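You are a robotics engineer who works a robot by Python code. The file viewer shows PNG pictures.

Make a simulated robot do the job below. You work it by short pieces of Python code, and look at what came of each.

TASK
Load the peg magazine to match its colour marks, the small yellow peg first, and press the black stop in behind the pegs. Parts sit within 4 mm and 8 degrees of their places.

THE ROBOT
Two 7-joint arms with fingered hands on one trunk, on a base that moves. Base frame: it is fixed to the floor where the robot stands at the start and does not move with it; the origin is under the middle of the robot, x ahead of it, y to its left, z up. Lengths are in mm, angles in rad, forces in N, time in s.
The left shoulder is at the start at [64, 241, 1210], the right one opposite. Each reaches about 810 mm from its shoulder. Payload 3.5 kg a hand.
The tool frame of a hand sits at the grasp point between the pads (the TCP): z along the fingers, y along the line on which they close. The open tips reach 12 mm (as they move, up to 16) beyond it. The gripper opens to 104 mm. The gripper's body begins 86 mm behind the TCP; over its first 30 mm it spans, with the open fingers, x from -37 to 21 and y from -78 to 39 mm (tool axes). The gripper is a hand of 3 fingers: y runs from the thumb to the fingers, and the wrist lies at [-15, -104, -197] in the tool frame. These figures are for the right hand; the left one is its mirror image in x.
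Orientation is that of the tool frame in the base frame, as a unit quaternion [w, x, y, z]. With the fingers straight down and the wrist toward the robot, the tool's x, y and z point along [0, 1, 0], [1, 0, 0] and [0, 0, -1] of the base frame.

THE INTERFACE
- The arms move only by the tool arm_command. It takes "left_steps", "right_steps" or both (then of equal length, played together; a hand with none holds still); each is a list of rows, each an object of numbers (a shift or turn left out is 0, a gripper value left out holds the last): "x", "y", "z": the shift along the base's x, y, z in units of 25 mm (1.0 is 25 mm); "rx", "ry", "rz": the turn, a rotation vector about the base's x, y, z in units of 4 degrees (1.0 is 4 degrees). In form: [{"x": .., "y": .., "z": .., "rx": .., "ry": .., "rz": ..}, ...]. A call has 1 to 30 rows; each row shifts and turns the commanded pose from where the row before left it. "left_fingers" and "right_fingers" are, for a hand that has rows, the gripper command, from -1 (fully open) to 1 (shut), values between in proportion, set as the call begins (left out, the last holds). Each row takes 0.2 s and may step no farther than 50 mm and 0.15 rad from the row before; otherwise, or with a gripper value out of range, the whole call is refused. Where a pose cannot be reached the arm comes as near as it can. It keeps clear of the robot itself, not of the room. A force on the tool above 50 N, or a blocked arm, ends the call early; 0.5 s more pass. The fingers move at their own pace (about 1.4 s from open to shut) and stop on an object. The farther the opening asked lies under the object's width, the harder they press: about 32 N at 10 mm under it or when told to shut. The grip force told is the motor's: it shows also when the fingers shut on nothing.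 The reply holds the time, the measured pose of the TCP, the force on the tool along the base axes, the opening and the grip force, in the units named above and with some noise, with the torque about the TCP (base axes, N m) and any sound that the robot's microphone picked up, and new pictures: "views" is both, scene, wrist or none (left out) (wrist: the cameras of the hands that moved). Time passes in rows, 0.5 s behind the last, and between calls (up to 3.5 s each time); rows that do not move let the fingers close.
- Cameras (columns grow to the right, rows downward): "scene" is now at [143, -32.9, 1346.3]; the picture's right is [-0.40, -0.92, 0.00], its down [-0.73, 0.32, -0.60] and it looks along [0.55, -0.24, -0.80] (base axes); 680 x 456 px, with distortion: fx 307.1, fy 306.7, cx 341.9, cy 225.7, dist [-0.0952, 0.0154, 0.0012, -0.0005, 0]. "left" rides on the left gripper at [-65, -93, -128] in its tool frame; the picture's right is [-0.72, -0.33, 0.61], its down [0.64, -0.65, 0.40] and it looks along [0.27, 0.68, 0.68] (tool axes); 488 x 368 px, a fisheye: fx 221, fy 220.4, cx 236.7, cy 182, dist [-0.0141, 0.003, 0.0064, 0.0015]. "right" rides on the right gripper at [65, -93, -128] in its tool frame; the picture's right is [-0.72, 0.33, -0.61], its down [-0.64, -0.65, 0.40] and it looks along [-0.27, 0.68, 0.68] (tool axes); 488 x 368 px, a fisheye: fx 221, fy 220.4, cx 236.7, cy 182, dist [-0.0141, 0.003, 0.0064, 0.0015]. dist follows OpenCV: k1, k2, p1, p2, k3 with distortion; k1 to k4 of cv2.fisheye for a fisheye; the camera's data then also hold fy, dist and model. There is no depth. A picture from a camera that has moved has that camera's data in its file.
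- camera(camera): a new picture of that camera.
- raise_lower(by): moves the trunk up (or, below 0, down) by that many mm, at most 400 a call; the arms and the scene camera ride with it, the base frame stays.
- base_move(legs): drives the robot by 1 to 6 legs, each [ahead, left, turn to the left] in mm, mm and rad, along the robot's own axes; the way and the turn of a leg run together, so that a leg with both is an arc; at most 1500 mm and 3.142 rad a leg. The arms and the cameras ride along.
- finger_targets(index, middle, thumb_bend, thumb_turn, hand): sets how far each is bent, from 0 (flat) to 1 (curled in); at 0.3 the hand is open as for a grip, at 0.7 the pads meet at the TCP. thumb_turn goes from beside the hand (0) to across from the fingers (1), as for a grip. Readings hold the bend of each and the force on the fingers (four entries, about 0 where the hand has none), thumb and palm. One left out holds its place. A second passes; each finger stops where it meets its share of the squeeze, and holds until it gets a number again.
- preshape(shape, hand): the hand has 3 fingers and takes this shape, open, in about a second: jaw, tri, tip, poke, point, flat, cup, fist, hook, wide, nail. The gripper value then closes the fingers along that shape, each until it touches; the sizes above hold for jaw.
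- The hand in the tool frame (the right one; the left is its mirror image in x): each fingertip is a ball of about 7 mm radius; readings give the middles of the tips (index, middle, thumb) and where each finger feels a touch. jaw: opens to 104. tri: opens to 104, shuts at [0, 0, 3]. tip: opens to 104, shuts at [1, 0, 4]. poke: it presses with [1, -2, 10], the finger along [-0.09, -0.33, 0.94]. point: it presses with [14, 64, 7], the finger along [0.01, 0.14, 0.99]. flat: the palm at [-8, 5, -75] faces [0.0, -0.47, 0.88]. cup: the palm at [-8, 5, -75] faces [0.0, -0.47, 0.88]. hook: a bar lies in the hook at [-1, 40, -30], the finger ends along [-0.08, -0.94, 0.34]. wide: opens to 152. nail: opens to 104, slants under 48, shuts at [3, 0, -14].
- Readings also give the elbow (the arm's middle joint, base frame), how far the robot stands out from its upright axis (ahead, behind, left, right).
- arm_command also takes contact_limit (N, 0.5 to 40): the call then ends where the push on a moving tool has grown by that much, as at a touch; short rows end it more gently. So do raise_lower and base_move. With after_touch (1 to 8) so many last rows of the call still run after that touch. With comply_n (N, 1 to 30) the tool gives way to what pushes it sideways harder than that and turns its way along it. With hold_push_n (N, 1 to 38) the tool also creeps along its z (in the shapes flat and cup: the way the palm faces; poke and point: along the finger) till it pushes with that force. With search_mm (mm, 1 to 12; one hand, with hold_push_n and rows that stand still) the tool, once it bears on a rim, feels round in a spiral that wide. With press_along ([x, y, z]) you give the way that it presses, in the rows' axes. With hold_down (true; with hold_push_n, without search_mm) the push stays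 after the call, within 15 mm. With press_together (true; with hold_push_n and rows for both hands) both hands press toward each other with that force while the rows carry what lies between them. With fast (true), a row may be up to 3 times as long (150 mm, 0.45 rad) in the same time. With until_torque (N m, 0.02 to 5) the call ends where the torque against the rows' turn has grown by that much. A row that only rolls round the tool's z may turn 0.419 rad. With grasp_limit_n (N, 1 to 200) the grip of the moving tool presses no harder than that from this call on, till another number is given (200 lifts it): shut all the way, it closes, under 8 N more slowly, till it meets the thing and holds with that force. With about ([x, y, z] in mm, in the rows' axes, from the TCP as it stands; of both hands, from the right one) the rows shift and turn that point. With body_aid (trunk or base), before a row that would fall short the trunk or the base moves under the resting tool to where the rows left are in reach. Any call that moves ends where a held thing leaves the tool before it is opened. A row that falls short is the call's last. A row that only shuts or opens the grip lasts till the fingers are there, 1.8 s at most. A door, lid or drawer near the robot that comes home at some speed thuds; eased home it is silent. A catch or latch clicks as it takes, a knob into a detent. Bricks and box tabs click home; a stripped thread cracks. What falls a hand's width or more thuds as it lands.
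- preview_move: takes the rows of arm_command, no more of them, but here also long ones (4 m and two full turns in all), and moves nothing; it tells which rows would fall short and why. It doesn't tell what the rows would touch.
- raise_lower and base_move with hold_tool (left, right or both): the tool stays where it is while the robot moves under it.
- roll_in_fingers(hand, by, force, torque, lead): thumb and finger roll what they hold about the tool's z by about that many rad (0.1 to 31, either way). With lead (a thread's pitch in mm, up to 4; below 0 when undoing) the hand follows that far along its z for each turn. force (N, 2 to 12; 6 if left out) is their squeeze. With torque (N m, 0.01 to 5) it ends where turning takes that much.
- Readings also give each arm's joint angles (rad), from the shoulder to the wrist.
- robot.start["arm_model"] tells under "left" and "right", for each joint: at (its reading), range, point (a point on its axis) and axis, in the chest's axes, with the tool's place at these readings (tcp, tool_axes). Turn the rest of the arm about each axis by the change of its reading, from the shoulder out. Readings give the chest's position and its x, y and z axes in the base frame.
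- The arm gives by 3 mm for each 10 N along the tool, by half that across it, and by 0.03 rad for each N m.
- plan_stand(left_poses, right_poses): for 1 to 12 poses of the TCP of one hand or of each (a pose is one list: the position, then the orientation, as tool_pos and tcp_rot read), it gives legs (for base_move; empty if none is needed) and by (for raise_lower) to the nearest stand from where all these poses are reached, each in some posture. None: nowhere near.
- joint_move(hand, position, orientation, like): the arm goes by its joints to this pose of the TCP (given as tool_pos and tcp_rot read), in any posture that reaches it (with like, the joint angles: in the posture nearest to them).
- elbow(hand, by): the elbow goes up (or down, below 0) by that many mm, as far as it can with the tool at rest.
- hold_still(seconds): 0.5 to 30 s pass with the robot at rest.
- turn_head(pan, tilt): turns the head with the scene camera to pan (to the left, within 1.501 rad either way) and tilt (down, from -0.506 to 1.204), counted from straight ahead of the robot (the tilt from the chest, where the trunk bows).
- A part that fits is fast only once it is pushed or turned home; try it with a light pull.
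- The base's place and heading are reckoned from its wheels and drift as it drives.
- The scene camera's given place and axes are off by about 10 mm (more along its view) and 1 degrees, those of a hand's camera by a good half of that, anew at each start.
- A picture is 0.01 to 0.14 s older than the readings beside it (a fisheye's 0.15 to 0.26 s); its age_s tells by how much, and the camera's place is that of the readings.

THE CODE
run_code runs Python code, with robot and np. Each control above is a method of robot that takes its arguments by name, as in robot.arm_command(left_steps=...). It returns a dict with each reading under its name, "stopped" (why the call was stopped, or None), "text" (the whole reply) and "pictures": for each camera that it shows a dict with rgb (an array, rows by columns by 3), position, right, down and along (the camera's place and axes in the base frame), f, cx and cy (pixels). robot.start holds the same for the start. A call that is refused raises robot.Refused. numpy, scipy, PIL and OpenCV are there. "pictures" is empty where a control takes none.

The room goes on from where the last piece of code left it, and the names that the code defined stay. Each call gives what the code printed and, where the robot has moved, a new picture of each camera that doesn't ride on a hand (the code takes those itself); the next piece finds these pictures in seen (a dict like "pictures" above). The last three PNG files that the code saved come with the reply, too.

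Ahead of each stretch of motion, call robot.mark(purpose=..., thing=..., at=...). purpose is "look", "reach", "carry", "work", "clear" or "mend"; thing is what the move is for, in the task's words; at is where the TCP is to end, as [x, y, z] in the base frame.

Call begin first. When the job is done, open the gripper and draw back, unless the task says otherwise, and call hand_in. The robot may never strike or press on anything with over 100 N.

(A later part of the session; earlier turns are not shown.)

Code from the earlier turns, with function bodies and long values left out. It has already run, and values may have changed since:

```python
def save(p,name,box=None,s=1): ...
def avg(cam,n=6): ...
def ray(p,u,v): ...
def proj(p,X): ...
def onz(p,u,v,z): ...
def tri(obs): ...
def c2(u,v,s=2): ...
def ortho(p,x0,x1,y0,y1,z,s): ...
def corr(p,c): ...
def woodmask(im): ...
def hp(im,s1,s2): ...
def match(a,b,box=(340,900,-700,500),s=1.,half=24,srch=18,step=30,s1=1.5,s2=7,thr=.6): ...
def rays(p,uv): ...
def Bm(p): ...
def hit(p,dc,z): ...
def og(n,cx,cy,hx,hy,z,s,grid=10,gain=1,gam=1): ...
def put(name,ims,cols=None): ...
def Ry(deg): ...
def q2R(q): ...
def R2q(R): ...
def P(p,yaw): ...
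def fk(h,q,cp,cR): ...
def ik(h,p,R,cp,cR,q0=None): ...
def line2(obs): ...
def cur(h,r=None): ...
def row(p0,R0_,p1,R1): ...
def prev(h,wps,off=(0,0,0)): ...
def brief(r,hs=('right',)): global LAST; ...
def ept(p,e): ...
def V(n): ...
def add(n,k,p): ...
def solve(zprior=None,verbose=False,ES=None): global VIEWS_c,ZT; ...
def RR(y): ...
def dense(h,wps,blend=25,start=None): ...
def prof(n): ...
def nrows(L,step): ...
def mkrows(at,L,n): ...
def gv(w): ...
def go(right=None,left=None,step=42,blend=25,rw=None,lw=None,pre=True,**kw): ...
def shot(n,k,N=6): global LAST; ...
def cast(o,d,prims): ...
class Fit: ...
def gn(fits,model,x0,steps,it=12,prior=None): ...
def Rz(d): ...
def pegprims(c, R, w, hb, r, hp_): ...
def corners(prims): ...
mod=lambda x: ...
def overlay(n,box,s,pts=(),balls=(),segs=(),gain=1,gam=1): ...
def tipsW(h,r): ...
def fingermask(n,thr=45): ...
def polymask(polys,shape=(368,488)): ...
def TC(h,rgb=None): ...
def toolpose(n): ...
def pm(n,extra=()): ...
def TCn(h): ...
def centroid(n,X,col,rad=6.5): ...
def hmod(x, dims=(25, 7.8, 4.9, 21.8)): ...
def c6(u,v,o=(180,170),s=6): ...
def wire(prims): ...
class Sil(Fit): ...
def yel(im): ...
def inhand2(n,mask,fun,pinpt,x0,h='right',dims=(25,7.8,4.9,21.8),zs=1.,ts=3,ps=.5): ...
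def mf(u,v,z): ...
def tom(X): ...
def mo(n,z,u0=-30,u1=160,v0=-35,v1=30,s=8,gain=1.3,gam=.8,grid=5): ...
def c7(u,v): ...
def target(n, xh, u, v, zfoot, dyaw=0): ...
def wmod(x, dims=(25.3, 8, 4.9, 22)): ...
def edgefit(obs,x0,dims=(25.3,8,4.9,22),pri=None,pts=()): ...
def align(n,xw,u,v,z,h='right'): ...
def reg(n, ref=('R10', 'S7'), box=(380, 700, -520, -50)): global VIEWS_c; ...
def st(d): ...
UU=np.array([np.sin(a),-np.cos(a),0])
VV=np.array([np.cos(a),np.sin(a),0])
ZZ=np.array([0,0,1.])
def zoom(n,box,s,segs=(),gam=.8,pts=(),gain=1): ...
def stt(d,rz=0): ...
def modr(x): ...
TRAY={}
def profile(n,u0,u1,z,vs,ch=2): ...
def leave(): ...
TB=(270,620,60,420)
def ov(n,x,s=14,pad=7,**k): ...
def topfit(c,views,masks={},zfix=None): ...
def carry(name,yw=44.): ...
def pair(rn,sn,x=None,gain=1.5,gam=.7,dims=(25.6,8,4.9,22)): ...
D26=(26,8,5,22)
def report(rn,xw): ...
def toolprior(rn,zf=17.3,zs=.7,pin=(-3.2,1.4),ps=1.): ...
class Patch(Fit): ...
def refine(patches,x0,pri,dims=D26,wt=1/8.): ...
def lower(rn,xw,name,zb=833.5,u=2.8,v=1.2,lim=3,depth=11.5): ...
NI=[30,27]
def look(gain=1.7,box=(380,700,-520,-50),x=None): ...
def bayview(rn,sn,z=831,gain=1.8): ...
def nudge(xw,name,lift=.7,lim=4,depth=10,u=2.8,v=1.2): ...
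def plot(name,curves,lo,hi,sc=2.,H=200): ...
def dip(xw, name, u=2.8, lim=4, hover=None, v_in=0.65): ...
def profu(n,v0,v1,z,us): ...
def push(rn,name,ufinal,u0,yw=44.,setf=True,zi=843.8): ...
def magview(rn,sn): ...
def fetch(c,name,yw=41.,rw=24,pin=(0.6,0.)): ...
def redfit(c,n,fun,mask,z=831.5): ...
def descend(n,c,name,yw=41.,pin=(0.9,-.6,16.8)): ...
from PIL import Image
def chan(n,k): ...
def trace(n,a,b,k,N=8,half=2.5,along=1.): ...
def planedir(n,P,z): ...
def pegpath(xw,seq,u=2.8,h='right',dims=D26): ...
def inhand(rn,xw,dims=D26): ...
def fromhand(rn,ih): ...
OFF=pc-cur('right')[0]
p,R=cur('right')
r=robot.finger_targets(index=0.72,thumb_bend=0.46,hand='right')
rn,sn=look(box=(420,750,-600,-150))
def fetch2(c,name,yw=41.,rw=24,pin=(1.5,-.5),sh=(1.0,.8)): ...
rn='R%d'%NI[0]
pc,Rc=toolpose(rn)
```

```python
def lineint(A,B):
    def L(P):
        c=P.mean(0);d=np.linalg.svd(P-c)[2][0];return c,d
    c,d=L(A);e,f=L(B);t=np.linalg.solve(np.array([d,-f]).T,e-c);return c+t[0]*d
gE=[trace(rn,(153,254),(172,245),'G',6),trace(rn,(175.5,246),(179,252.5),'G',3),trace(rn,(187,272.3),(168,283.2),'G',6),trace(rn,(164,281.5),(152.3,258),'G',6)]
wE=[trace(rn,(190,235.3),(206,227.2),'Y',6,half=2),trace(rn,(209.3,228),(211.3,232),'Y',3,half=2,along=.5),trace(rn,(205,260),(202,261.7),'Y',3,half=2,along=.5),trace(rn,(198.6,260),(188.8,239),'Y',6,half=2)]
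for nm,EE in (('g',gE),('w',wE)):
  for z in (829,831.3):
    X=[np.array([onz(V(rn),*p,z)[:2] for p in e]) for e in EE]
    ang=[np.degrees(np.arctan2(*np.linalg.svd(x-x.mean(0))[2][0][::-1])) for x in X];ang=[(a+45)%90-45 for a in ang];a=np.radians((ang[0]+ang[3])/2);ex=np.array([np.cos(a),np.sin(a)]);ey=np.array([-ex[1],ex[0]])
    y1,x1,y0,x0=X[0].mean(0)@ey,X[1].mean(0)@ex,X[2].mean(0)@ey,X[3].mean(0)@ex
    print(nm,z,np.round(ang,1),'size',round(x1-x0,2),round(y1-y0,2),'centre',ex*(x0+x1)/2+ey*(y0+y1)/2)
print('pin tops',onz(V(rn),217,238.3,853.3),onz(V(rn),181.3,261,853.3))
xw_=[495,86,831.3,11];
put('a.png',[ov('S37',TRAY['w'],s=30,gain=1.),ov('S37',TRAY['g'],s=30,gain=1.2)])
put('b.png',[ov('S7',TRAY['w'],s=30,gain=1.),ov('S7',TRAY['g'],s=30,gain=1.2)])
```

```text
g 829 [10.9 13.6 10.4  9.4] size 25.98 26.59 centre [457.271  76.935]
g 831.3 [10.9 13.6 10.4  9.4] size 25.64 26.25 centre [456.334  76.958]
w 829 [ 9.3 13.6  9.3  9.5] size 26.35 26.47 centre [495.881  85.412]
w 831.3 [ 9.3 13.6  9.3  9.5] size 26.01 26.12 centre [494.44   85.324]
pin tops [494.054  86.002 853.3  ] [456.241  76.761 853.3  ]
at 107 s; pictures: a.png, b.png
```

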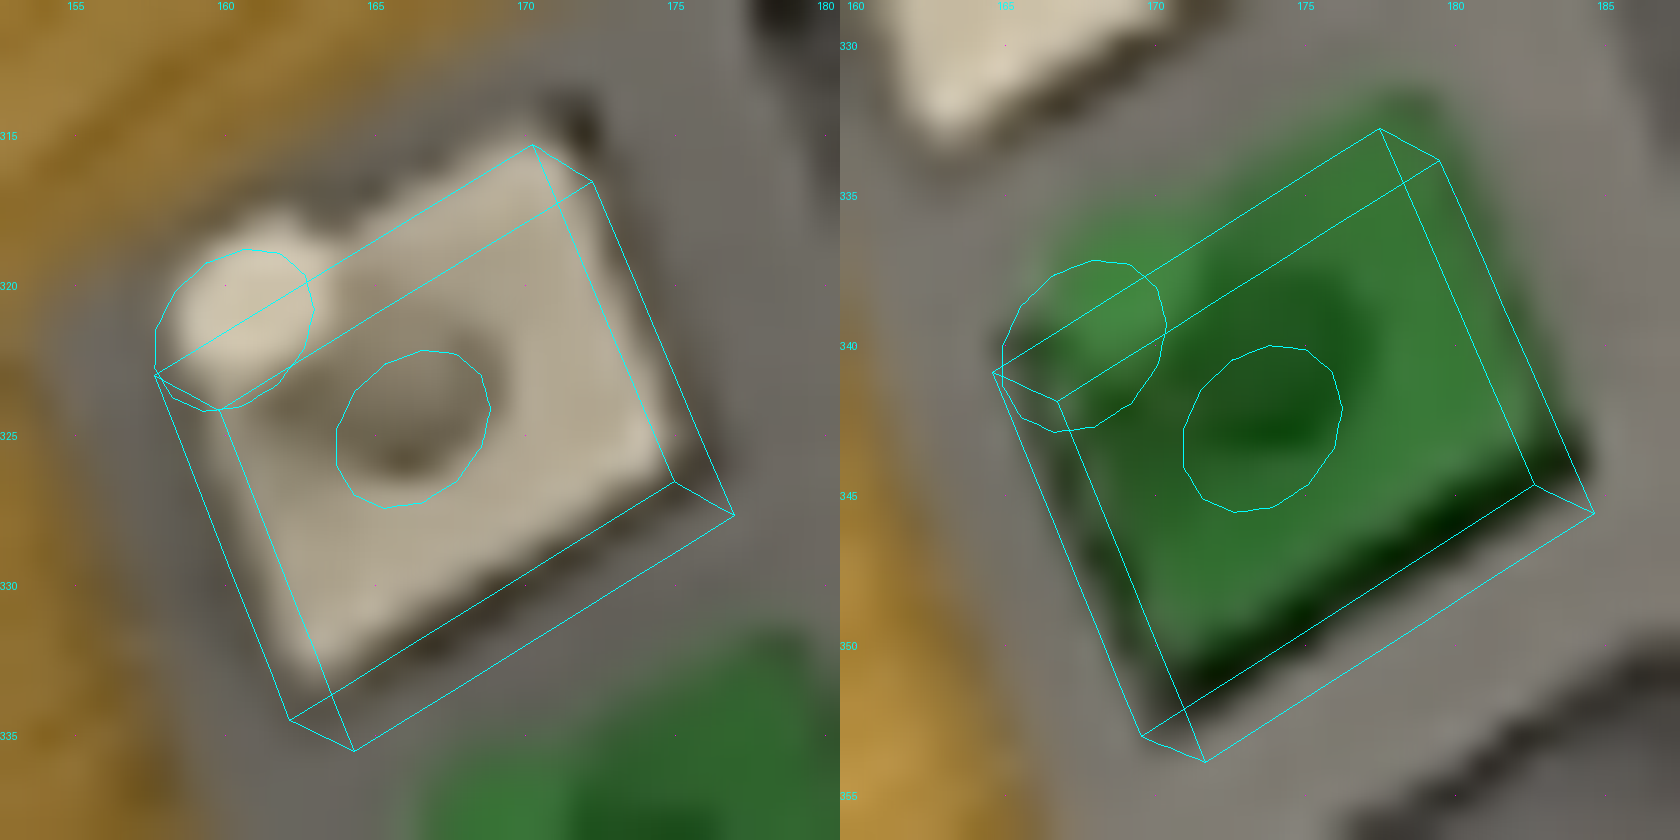

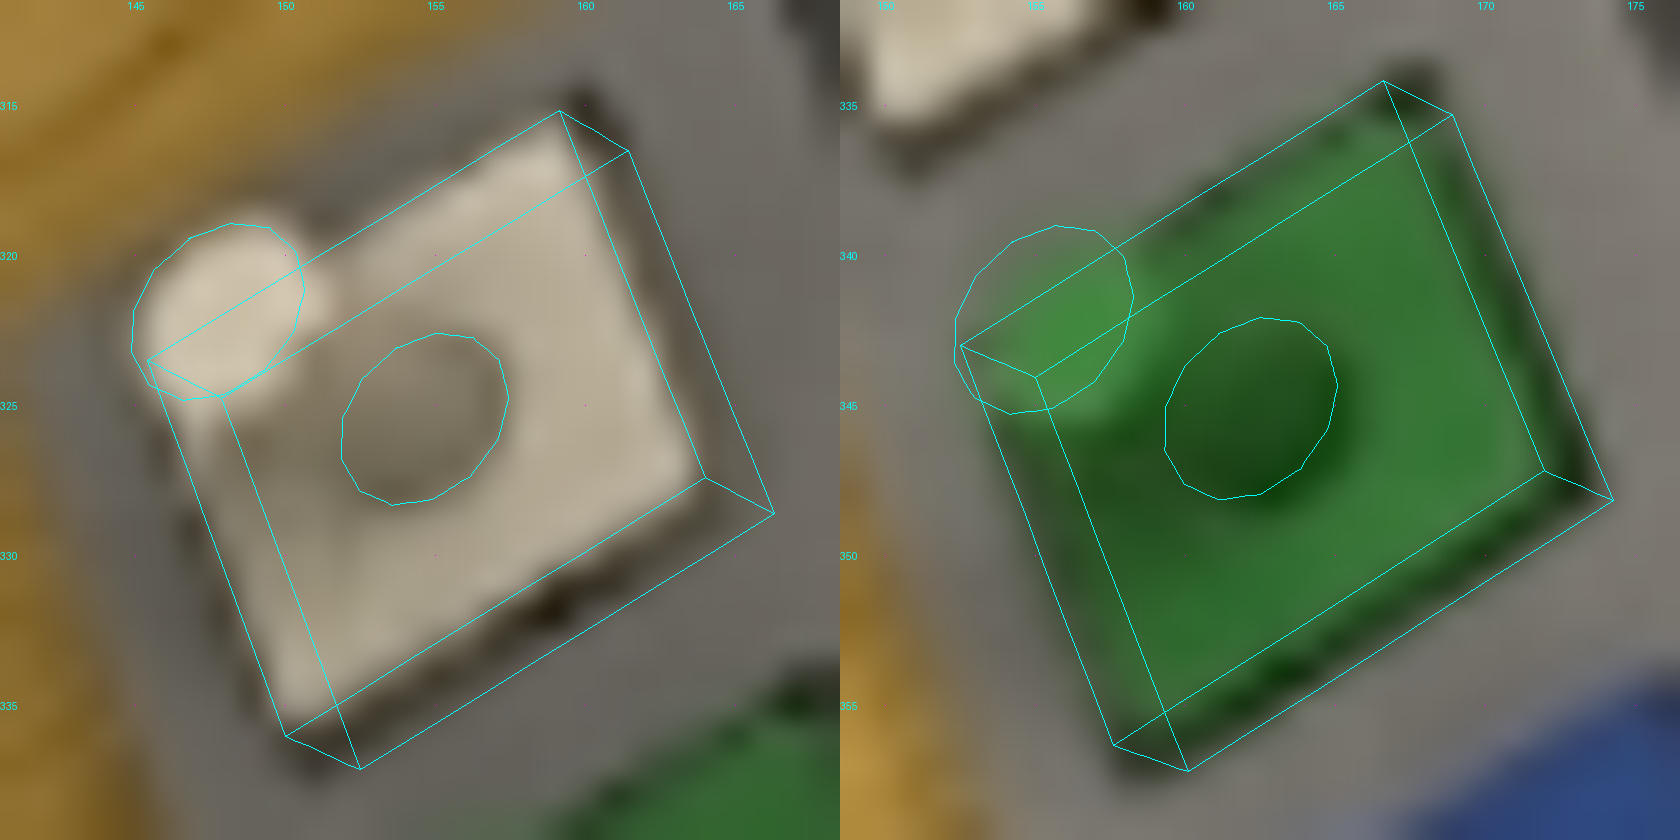

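```python
TRAY['w'][:4]=[494.4,85.45,831.3,9.4];TRAY['g'][:4]=[456.3,76.9,831.3,10.1]
put('c.png',[ov('S37',TRAY['w'],s=30,gain=1.),ov('S37',TRAY['g'],s=30,gain=1.2)])
rn=descend(rn,'w','white peg',yw=41.,pin=(1.5,-.7,16.0))
put('b.png',[zoom('R41',(190,205,250,265),14,gain=1.5,gam=.7),zoom(rn,(190,205,250,265),14,gain=1.2,gam=.8)])
```

```text
rows 4
t 108.2 stopped: None
right [495.7  83.6 846.1] yaw 41.23 z [-0.001 -0.006 -1.   ] F [-0.4, -0.6, 0.4] T [0.02, -0.03, -0.01] w 23.4 gf 0.1 
  tips [[-0.1, 18.6, 4.0], [-8.9, -3.9, -46.1], [0.6, -21.3, 3.5]] ff [0.0, 0.0, 0.0, 0.0, 0.0, 0.0] q [0.965, -0.195, -1.532, 1.276, 0.386, -1.089, 0.88] elbow [378.4, -268.5, 1072.4]
  > right joints allow a turn about the tool's z of: [0.349, -1.222]
reg R50 244 [ 0.351  0.597 -1.951  0.006  0.002  0.004] 0.08
R50 [496.441  83.972 848.09 ] pin in tool [ 2.47  -0.63  16.786]
at 108 s; pictures: scene, c.png, a.png, b.png
```

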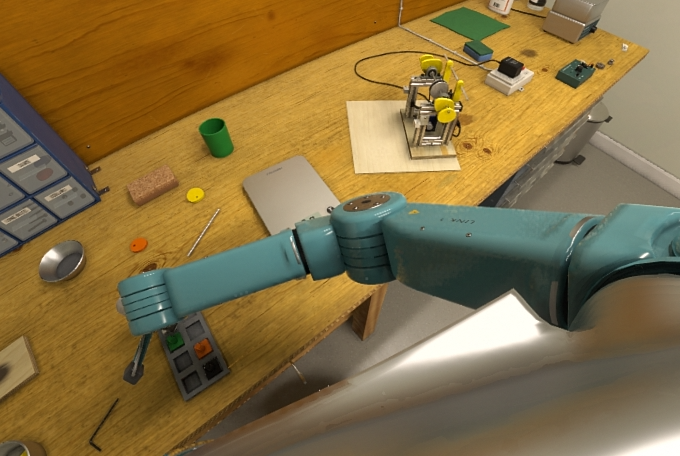

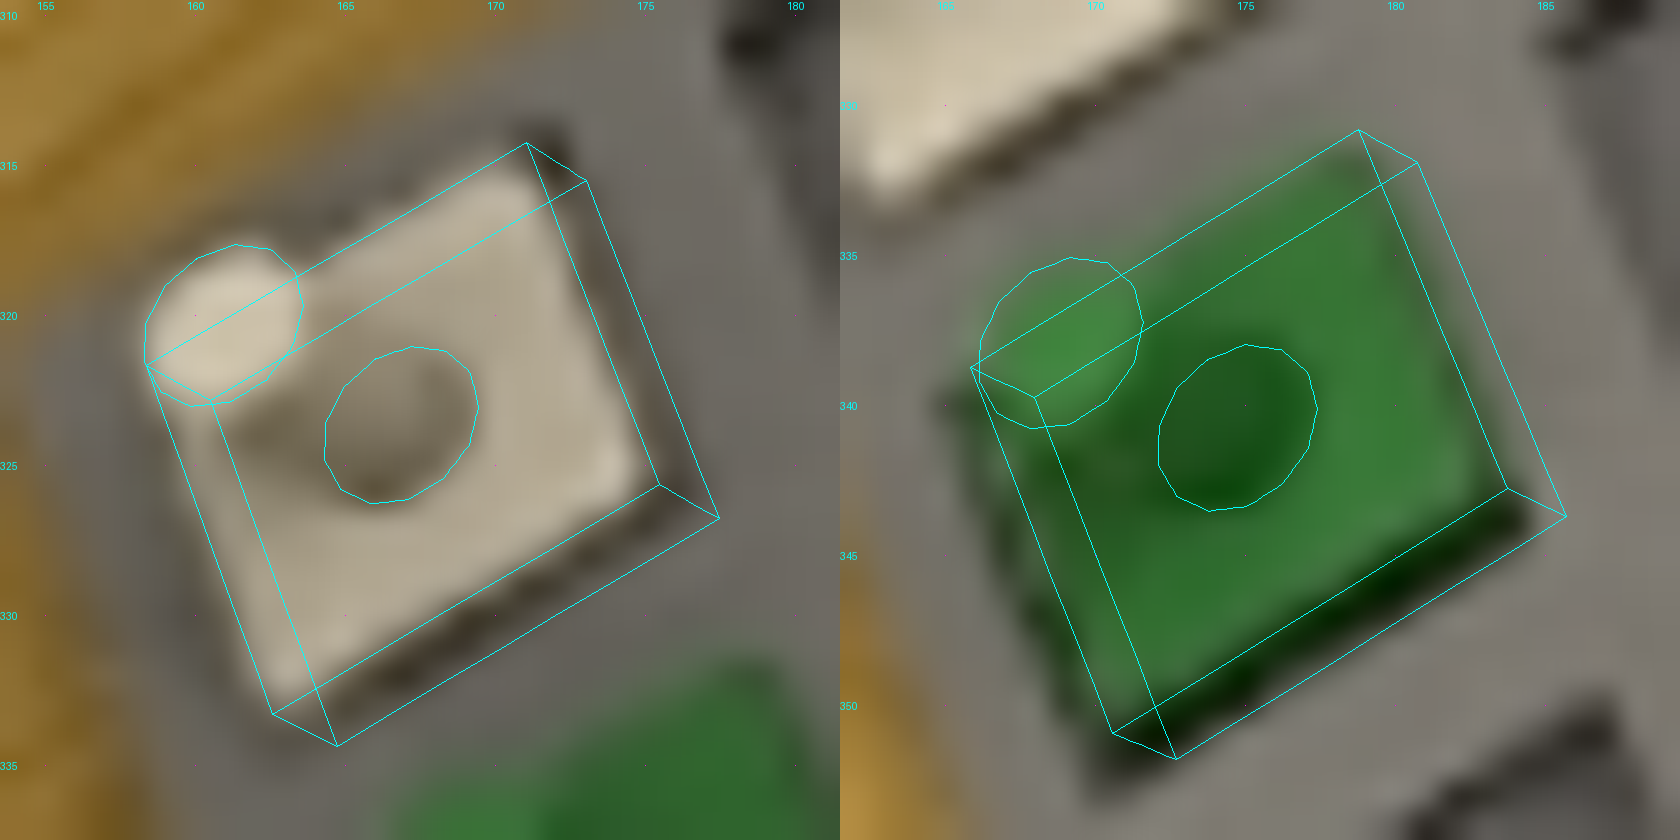

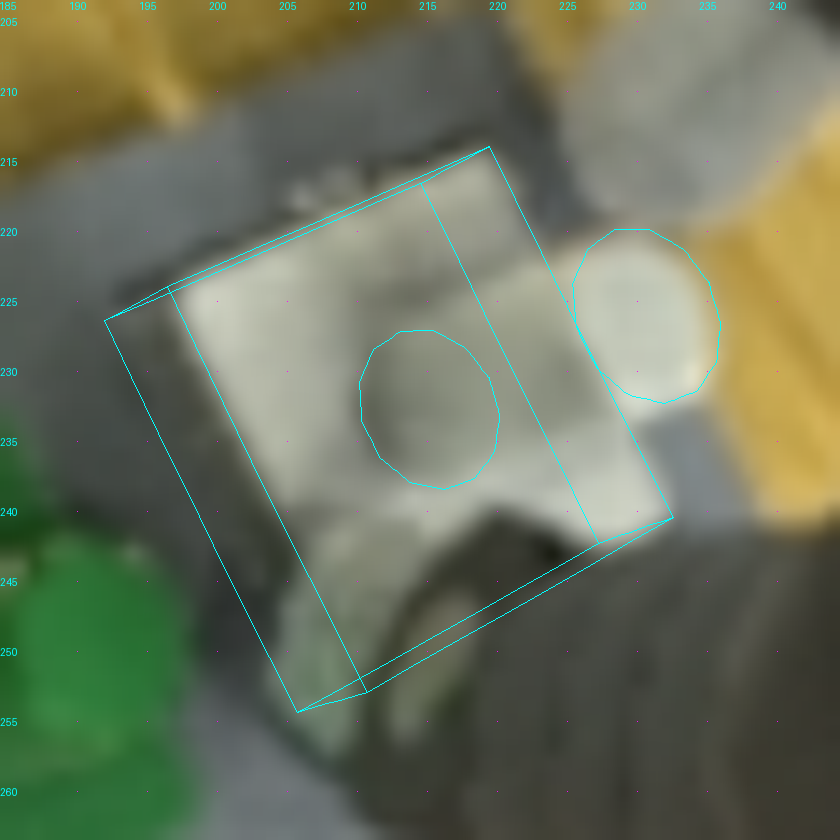

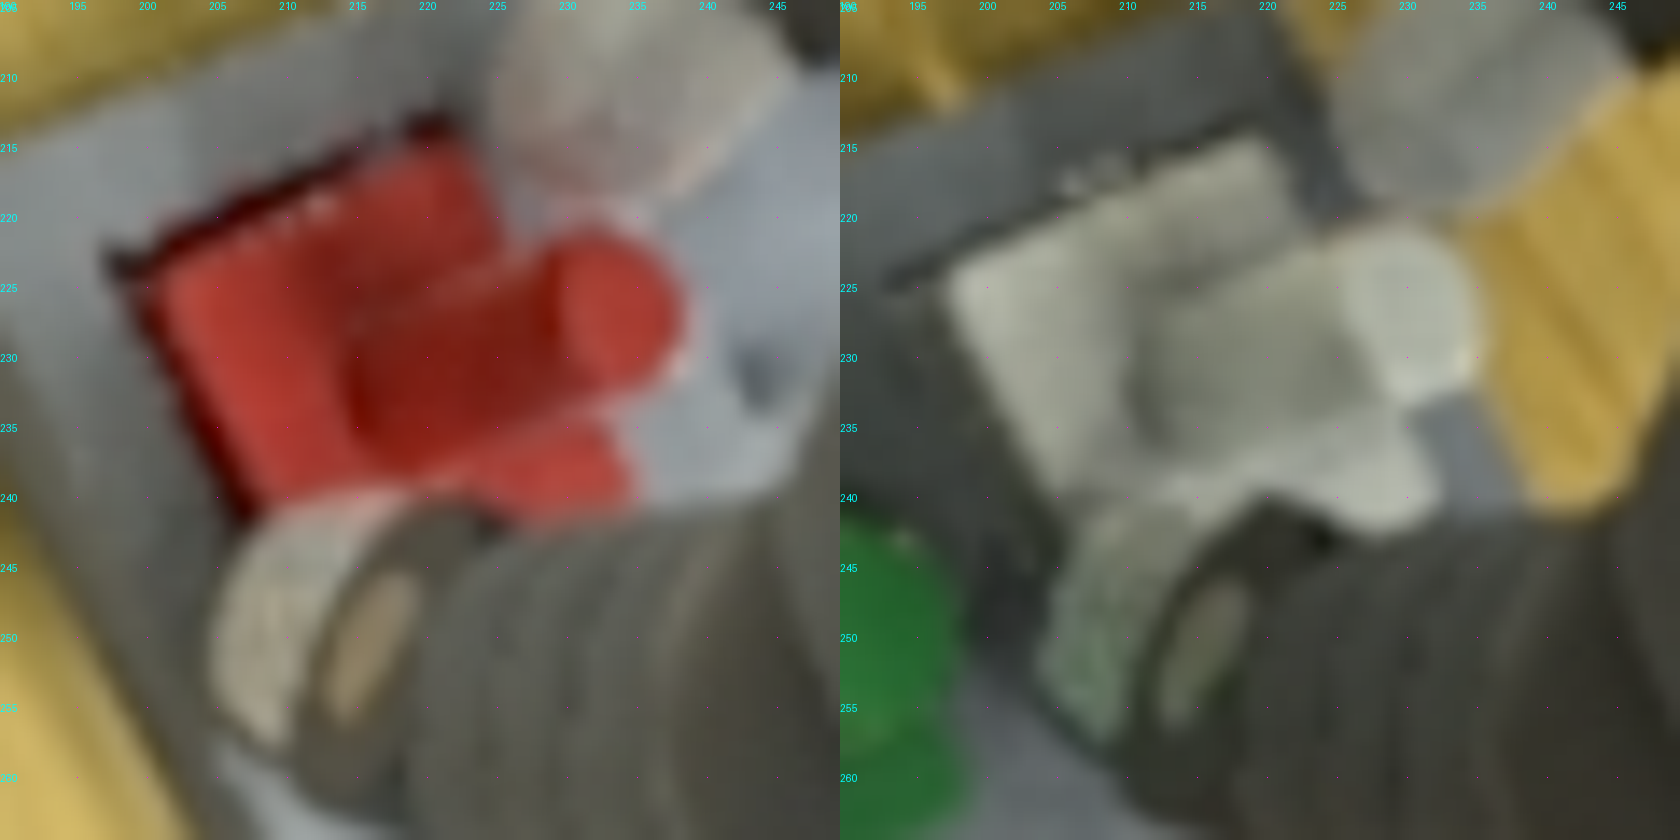

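```python
p,R=cur('right');d=R@np.array([.7,-1.6,.8])
robot.mark(purpose='reach',thing='white peg',at=[float(a) for a in p+d])
r=robot.arm_command(right_steps=[st(d)]+[st([0,0,0])]*5,right_fingers=1,grasp_limit_n=10);brief(r)
rp=rn;rn='R%d'%NI[0];NI[0]+=1;shot(rn,'right');reg(rn,ref=(rp,'S7'),box=TB);pc,Rc=toolpose(rn);print(rn,pc,'pin in tool',Rc.T@(TRAY['w'][:3]-pc))
put('a.png',[zoom('R43',(190,205,250,265),14,gain=1.5,gam=.7),zoom(rn,(190,205,250,265),14,wire(pegprims(TRAY['w'][:3],Rz(TRAY['w'][3]),26,8,5,22)),gain=1.2,gam=.8)])
```

```text
t 109.9 stopped: None
right [493.   83.5 845.8] yaw 41.23 z [-0.001 -0.006 -1.   ] F [-0.3, -0.3, 0.8] T [-0.03, 0.01, -0.02] w 5.1 gf 10.3 
  tips [[2.0, 8.7, 4.1], [-9.6, -4.8, -54.2], [-0.4, -12.9, 3.4]] ff [9.5, 0.1, 0.1, 0.1, 9.6, 0.0] q [0.963, -0.192, -1.532, 1.286, 0.382, -1.096, 0.883] elbow [378.6, -272.3, 1071.6]
  > left_mean force: [0.25, 0.08, -0.16]
  > right_mean force: [0.13, -0.07, 0.21]
  > right_touch: [[1.2, 5.0, 3.8], -, [0.2, -6.6, 3.1]]
  > right joints allow a turn about the tool's z of: [0.349, -1.222]
reg R51 249 [-0.808  1.294 -0.792  0.     0.    -0.001] 0.06
R51 [494.242  83.215 846.805] pin in tool [ 1.652  1.658 15.49 ]
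at 110 s; pictures: scene, a.png
```

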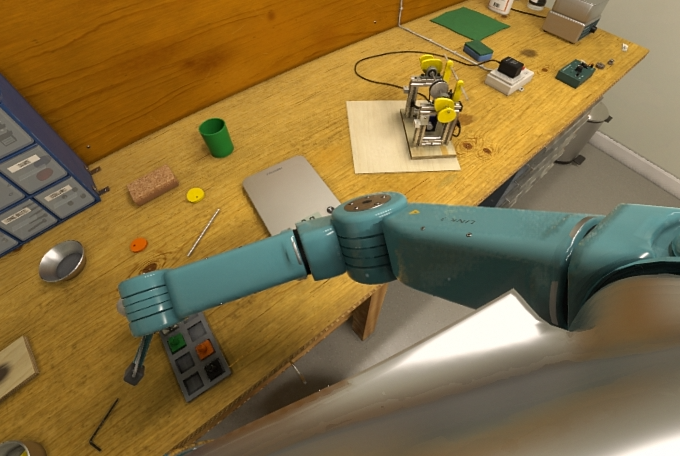

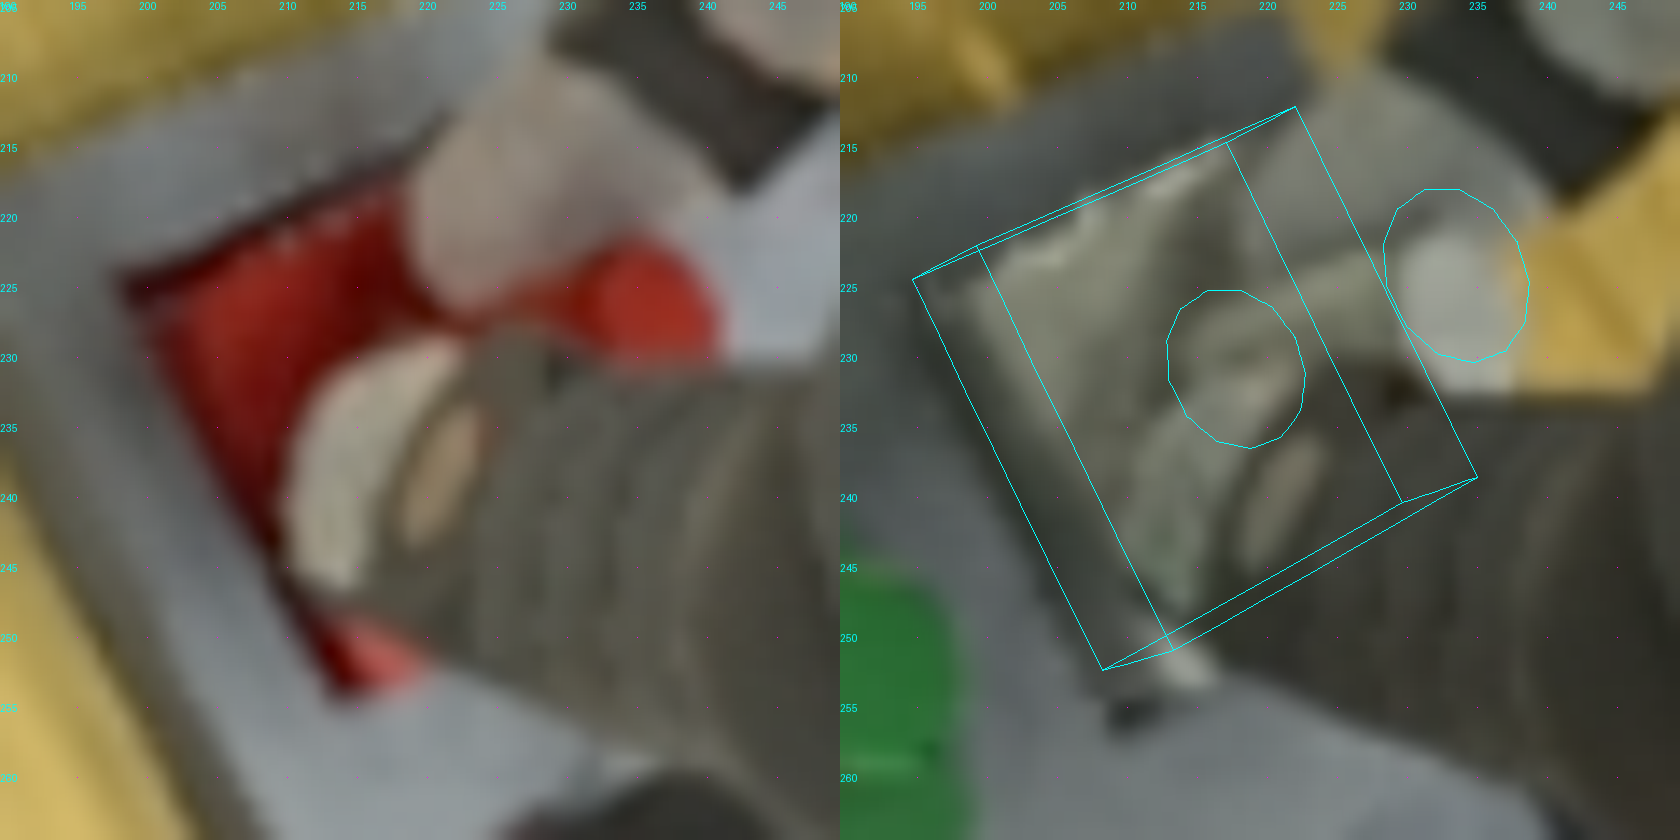

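```python
def carry2(name,rn,IH,zb=836.5,v=1.8,u=2.3,roll=6):
    p,R=cur('right');pc,Rc=toolpose(rn)
    Rn=wmod([0,0,0,0,roll,0])[0][2];Rt=Rn@IH[1].T;tg=mf(u,v,zb)+Rn[:,2]*8-Rt@IH[0]
    Rt=Rt@Rc.T@R; tg=tg-(pc-p)*.5-np.array([1.35,-.8,.2])*.5
    robot.mark(purpose='carry',thing=name,at=[float(a) for a in tg])
    at,L=dense('right',[(p+[0,0,44],R),([452,-200,900],44),(tg-16*UU+26*ZZ,Rt),(tg,Rt)],blend=20,start=(p+[0,0,10],R))
    rows=[st([0,0,3]),st([0,0,7])]+mkrows(at,L,nrows(L,40))
    t=robot.preview_move(right_steps=rows)['text']
    if 'fall short' in t: print(t);raise RuntimeError
    r=robot.arm_command(right_steps=rows);brief(r)
pc,Rc=toolpose(rn);IH=(np.array([.9,-.8,15.5]),Rc.T@Rz(9.4-90));print(IH[1])
carry2('white peg',rn,IH)
rn,sn=look();xw=fromhand(rn,IH);print(xw);report(rn,xw);pair(rn,sn,xw,dims=D26,gain=1.1,gam=.9)
```

```text
[[-0.851 -0.525 -0.005]
 [-0.525  0.851 -0.005]
 [ 0.006 -0.002 -1.   ]]
t 113.8 stopped: None
right [ 450.9 -357.9  859.6] yaw 45.88 z [ 0.094  0.02  -0.995] F [-0.1, 0.6, -0.1] T [-0.02, -0.01, 0.01] w 5.2 gf 10.2 
  tips [[2.0, 8.7, 4.1], [-8.5, -1.1, -59.3], [0.7, -11.7, 3.4]] ff [9.1, 0.0, 0.0, 0.0, 9.2, 0.1] q [0.85, 1.332, -1.522, 2.203, 0.487, -0.445, 0.539] elbow [223.2, -641.0, 1184.3]
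  > right_touch: [[1.7, 4.5, 3.5], -, [1.4, -5.9, 3.4]]
  > right joints allow a turn about the tool's z of: [1.745, 0.0]
reg R52 227 [0.92  1.149 0.684 0.001 0.001 0.001] 0.1
reg S38 261 [ 0.277 -0.353 -0.177 -0.001  0.001 -0.   ] 0.06
R52 S38 tool [  3.092   0.813 860.661] [array([ -3.2,   7.5, 857.2]), array([ 10.8,  -1.6, 920. ]), array([  8.7,  -9.1, 856.3])]
[  2.783   1.223 845.123   0.06    5.854   0.225]
foot top in tool [ 0.9 -0.8 15.5] pin at z=3 [ 0.844 -0.857  3.   ] bottom centre [  2.751   2.039 837.164]
at 114 s; pictures: scene, a.png
```

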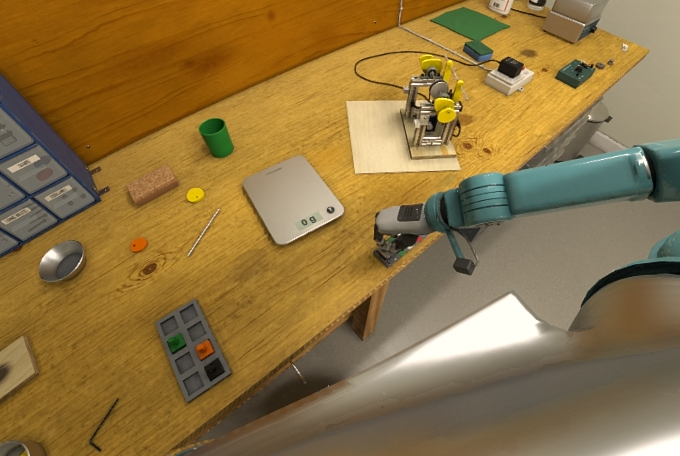

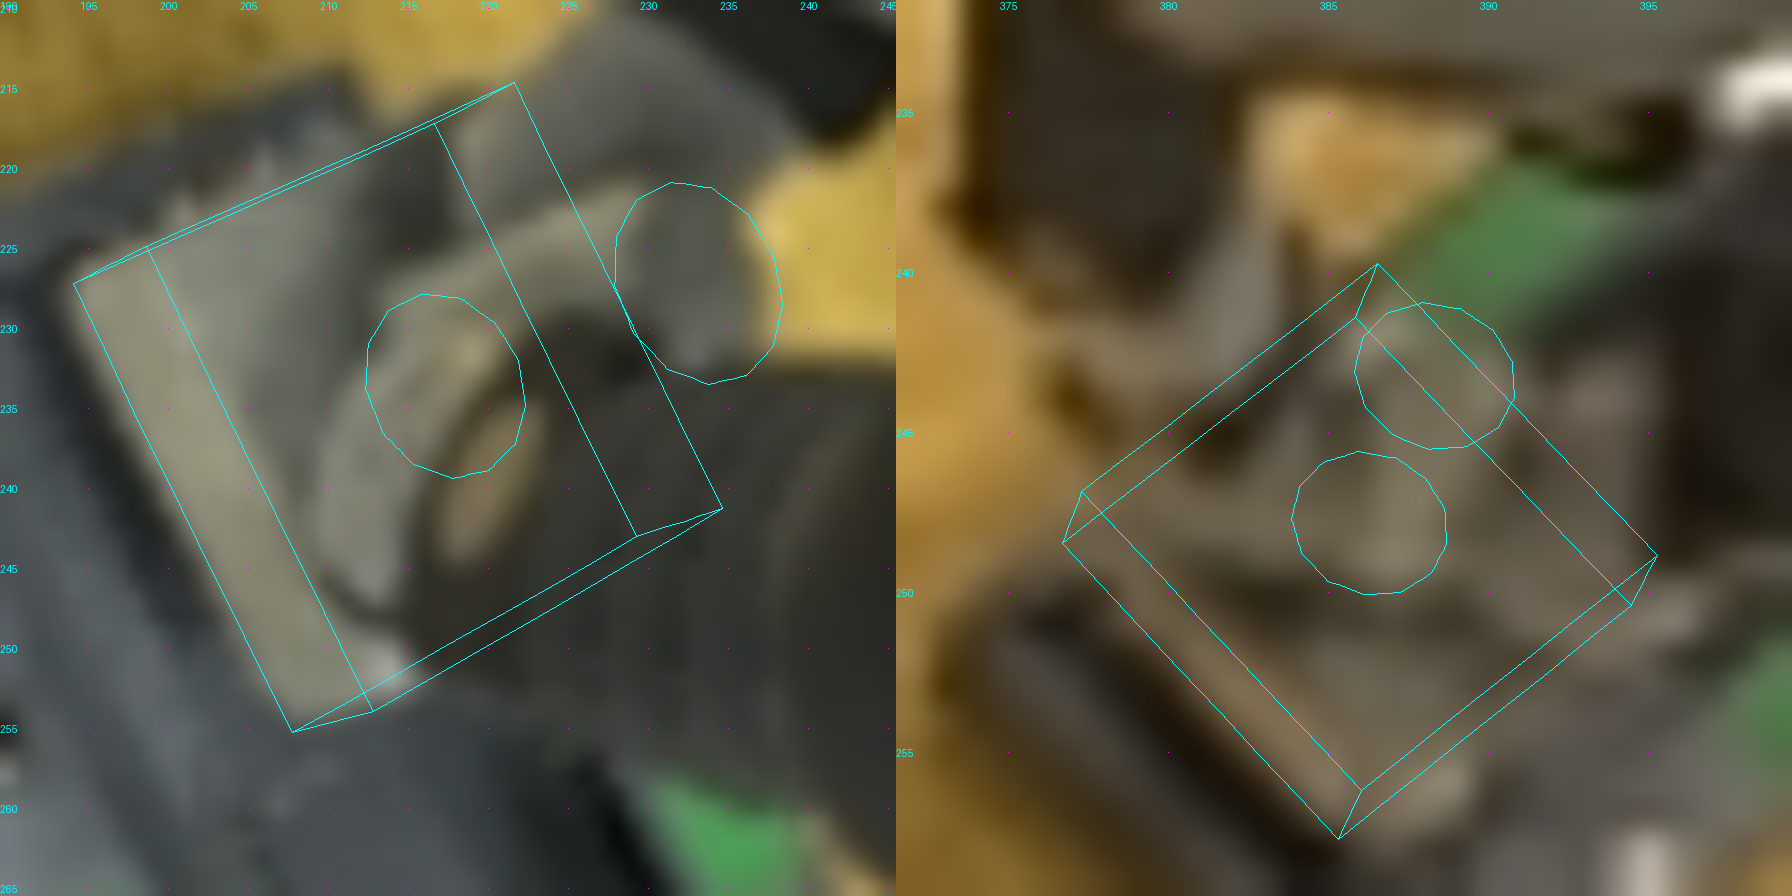

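```python
E={}
E['nb']=trace(rn,(194.5,229.5),(206.3,252.5),'Y',10,half=2.2);E['lt']=trace(rn,(195.5,225.6),(209,219.3),'Y',7,half=2.2);E['rv']=trace(rn,(209,254.3),(212,253.7),'Y',3,half=2,along=.5)
E['slb']=trace(sn,(378.5,250.5),(384,256.3),'Y',6,half=1.6,along=.6);E['snb']=trace(sn,(387,257.7),(388.8,256.3),'Y',3,half=1.6,along=.5)
print({k:v.round(2).tolist() for k,v in E.items()})
obs=[(rn,'nb',E['nb'],.25),(rn,'lt',E['lt'],.4),(rn,'rv',E['rv'],.4),(sn,'lb',E['slb'],.35),(sn,'nb',E['snb'],.6)]
tp_=toolprior(rn,15.5,.5,(.9,-.7),.8)
xw=edgefit(obs,xw,D26,lambda x:tp_(x)+[(x[4]-5.85)/1.5,(x[5]-.2)/1.5],[(rn,(232.6,226.6),.4)]);report(rn,xw);pair(rn,sn,xw,dims=D26,gain=1.6,gam=.9)
```

```text
{'nb': [[194.24, 229.63], [195.4, 232.27], [196.7, 234.83], [198.05, 237.36], [199.35, 239.92], [200.73, 242.45], [202.18, 244.93], [203.37, 247.55], [204.63, 250.13], [206.13, 252.59]], 'lt': [[195.57, 225.75], [197.86, 224.78], [199.94, 223.36], [202.13, 222.2], [204.35, 221.09], [206.15, 219.07], [208.54, 218.32]], 'rv': [[209.02, 254.4], [210.52, 254.08], [211.98, 253.61]], 'slb': [[378.33, 250.66], [379.46, 251.79], [380.59, 252.92], [381.65, 254.12], [382.79, 255.25], [383.93, 256.37]], 'snb': [[387.24, 258.01], [388.21, 257.4], [389.09, 256.68]]}
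[  1.6     0.05  845.734   3.002   5.068   1.515] sd [0.135 0.274 0.357 0.72  0.84  0.739] res [-0.8 -0.   0.1 -0.1  0.1 -0.1 -0.6  0.1  0.6 -0.   0.3  0.8 -0.  -0.1
 -0.1 -2.5 -1.5  0.3  0.4  0.1  1.   0.9  0.8  0.5  0.4  0.4  1.1  1.4
  1.5  0.1 -0.3 -1.5  1.5 -0.6 -0.5  0.9]
foot top in tool [ 2.486 -1.121 14.771] pin at z=3 [ 2.123 -1.176  3.006] bottom centre [  1.389   0.757 837.768]
at 114 s; pictures: a.png
```

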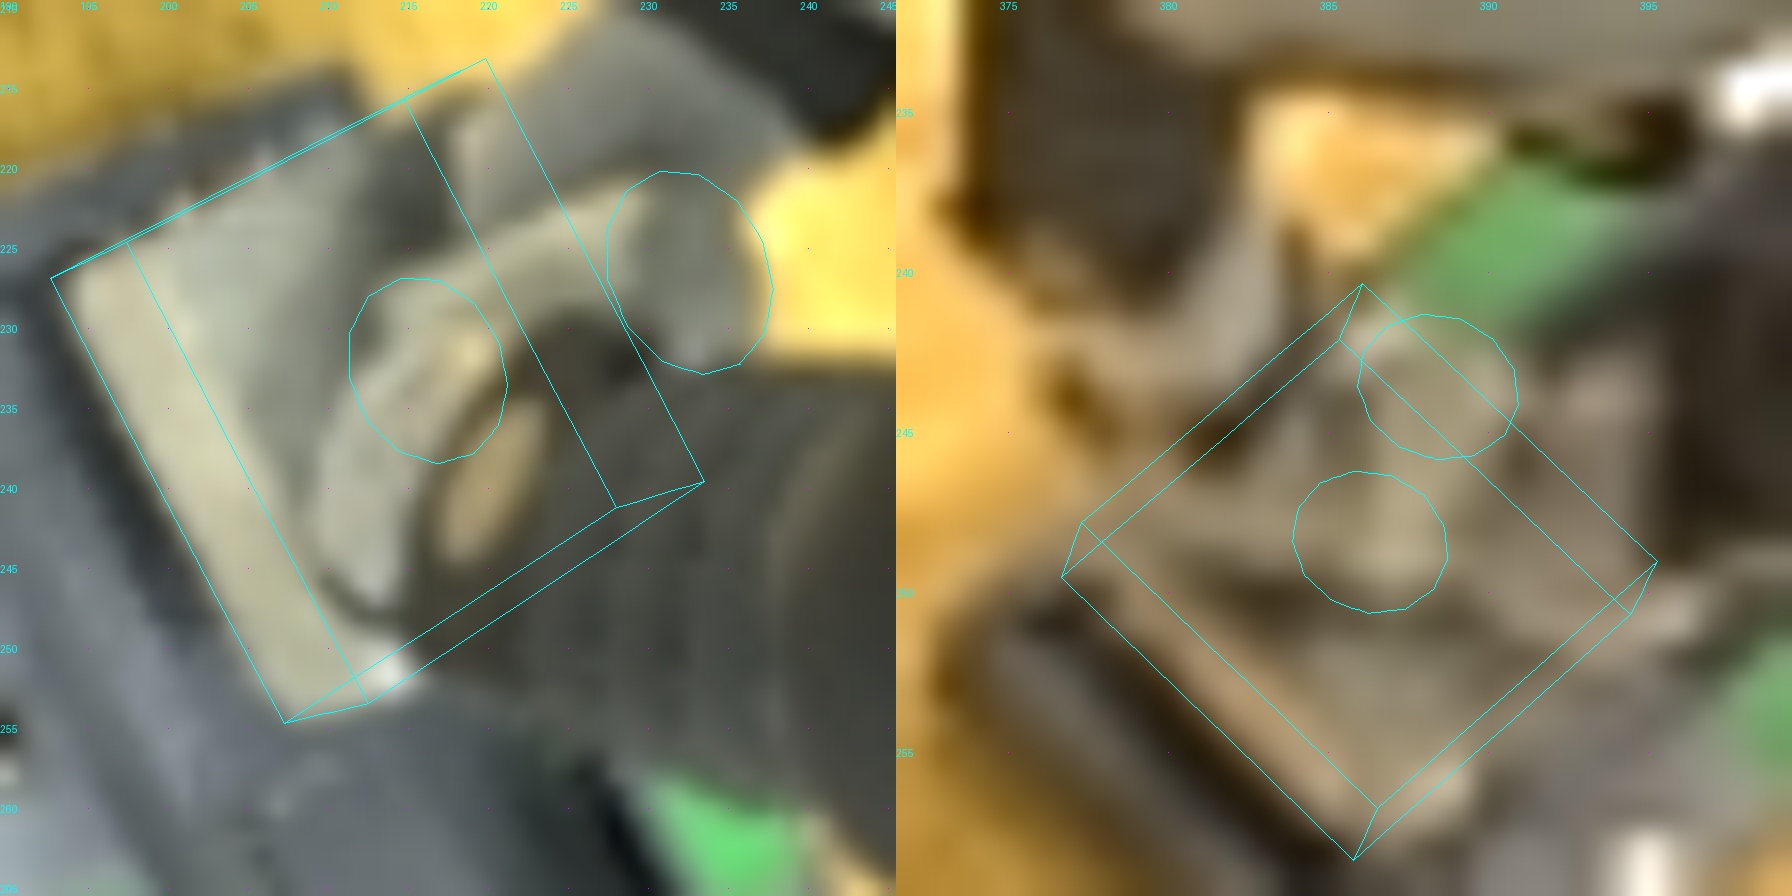

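```python
xw[3]=2.5;xw[1]+=.3;xw[4]=5.3;xw[5]=1.;IH=inhand(rn,xw)
seq=[(1.8,835.3,6),(2.2,832.8,6),(2.1,831.2,6),(1.3,830.5,6),(.75,830.1,6),(.7,829.,5),(.8,827.5,3.6),(1.,826.,2.2),(1.15,824.8,.9),(1.2,823.8,0)]
rows,ps=pegpath(xw,seq)
robot.mark(purpose='carry',thing='white peg',at=[float(a) for a in ps[-1][0]])
r=robot.arm_command(right_steps=rows,contact_limit=3.5);brief(r)
rn,sn=look();xw=fromhand(rn,IH);print(xw);report(rn,xw);pair(rn,sn,xw,dims=D26,gain=1.5,gam=.9);bayview(rn,sn,831.5,gain=1.4)
```

```text
t 115.9 stopped: stopped in row 8 (right hand): the force on the tool changed by as much as was asked; the commanded pose now lies on the row's line, as far along as the tool got
right [ 451.4 -358.1  851.1] yaw 43.41 z [ 0.092  0.006 -0.996] F [1.2, 0.9, 0.1] T [-0.03, -0.01, -0.01] w 5.6 gf 9.8 
  tips [[2.0, 8.7, 4.1], [-8.5, -1.1, -59.3], [1.2, -10.7, 1.2]] ff [10.1, 0.0, 0.0, 0.0, 9.3, 0.0] q [0.803, 1.309, -1.492, 2.197, 0.403, -0.489, 0.63] elbow [225.8, -639.3, 1177.2]
  > right_touch: [[2.2, 4.3, 4.3], -, [0.7, -5.9, 2.8]]
  > right joints allow a turn about the tool's z of: [1.745, -0.175]
  > stopped in row 8 (right hand): the force on the tool changed by as much as was asked; the commanded pose now lies on the row's line, as far along as the tool got
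reg R53 223 [ 0.078  0.636 -0.125  0.    -0.001  0.001] 0.09
reg S39 263 [ 0.372 -0.395 -0.239 -0.001  0.001 -0.   ] 0.06
R53 S39 tool [  3.869   0.699 851.737] [array([ -2.1,   7.7, 848.2]), array([ 10.8,  -1.5, 911.2]), array([  8.1,  -9.1, 849.7])]
[  2.521   0.166 836.798   0.061   4.822   0.149]
foot top in tool [ 2.329 -0.867 14.802] pin at z=3 [ 2.08  -0.907  3.003] bottom centre [  2.5     0.838 828.826]
at 116 s; pictures: scene, a.png, c.png
```

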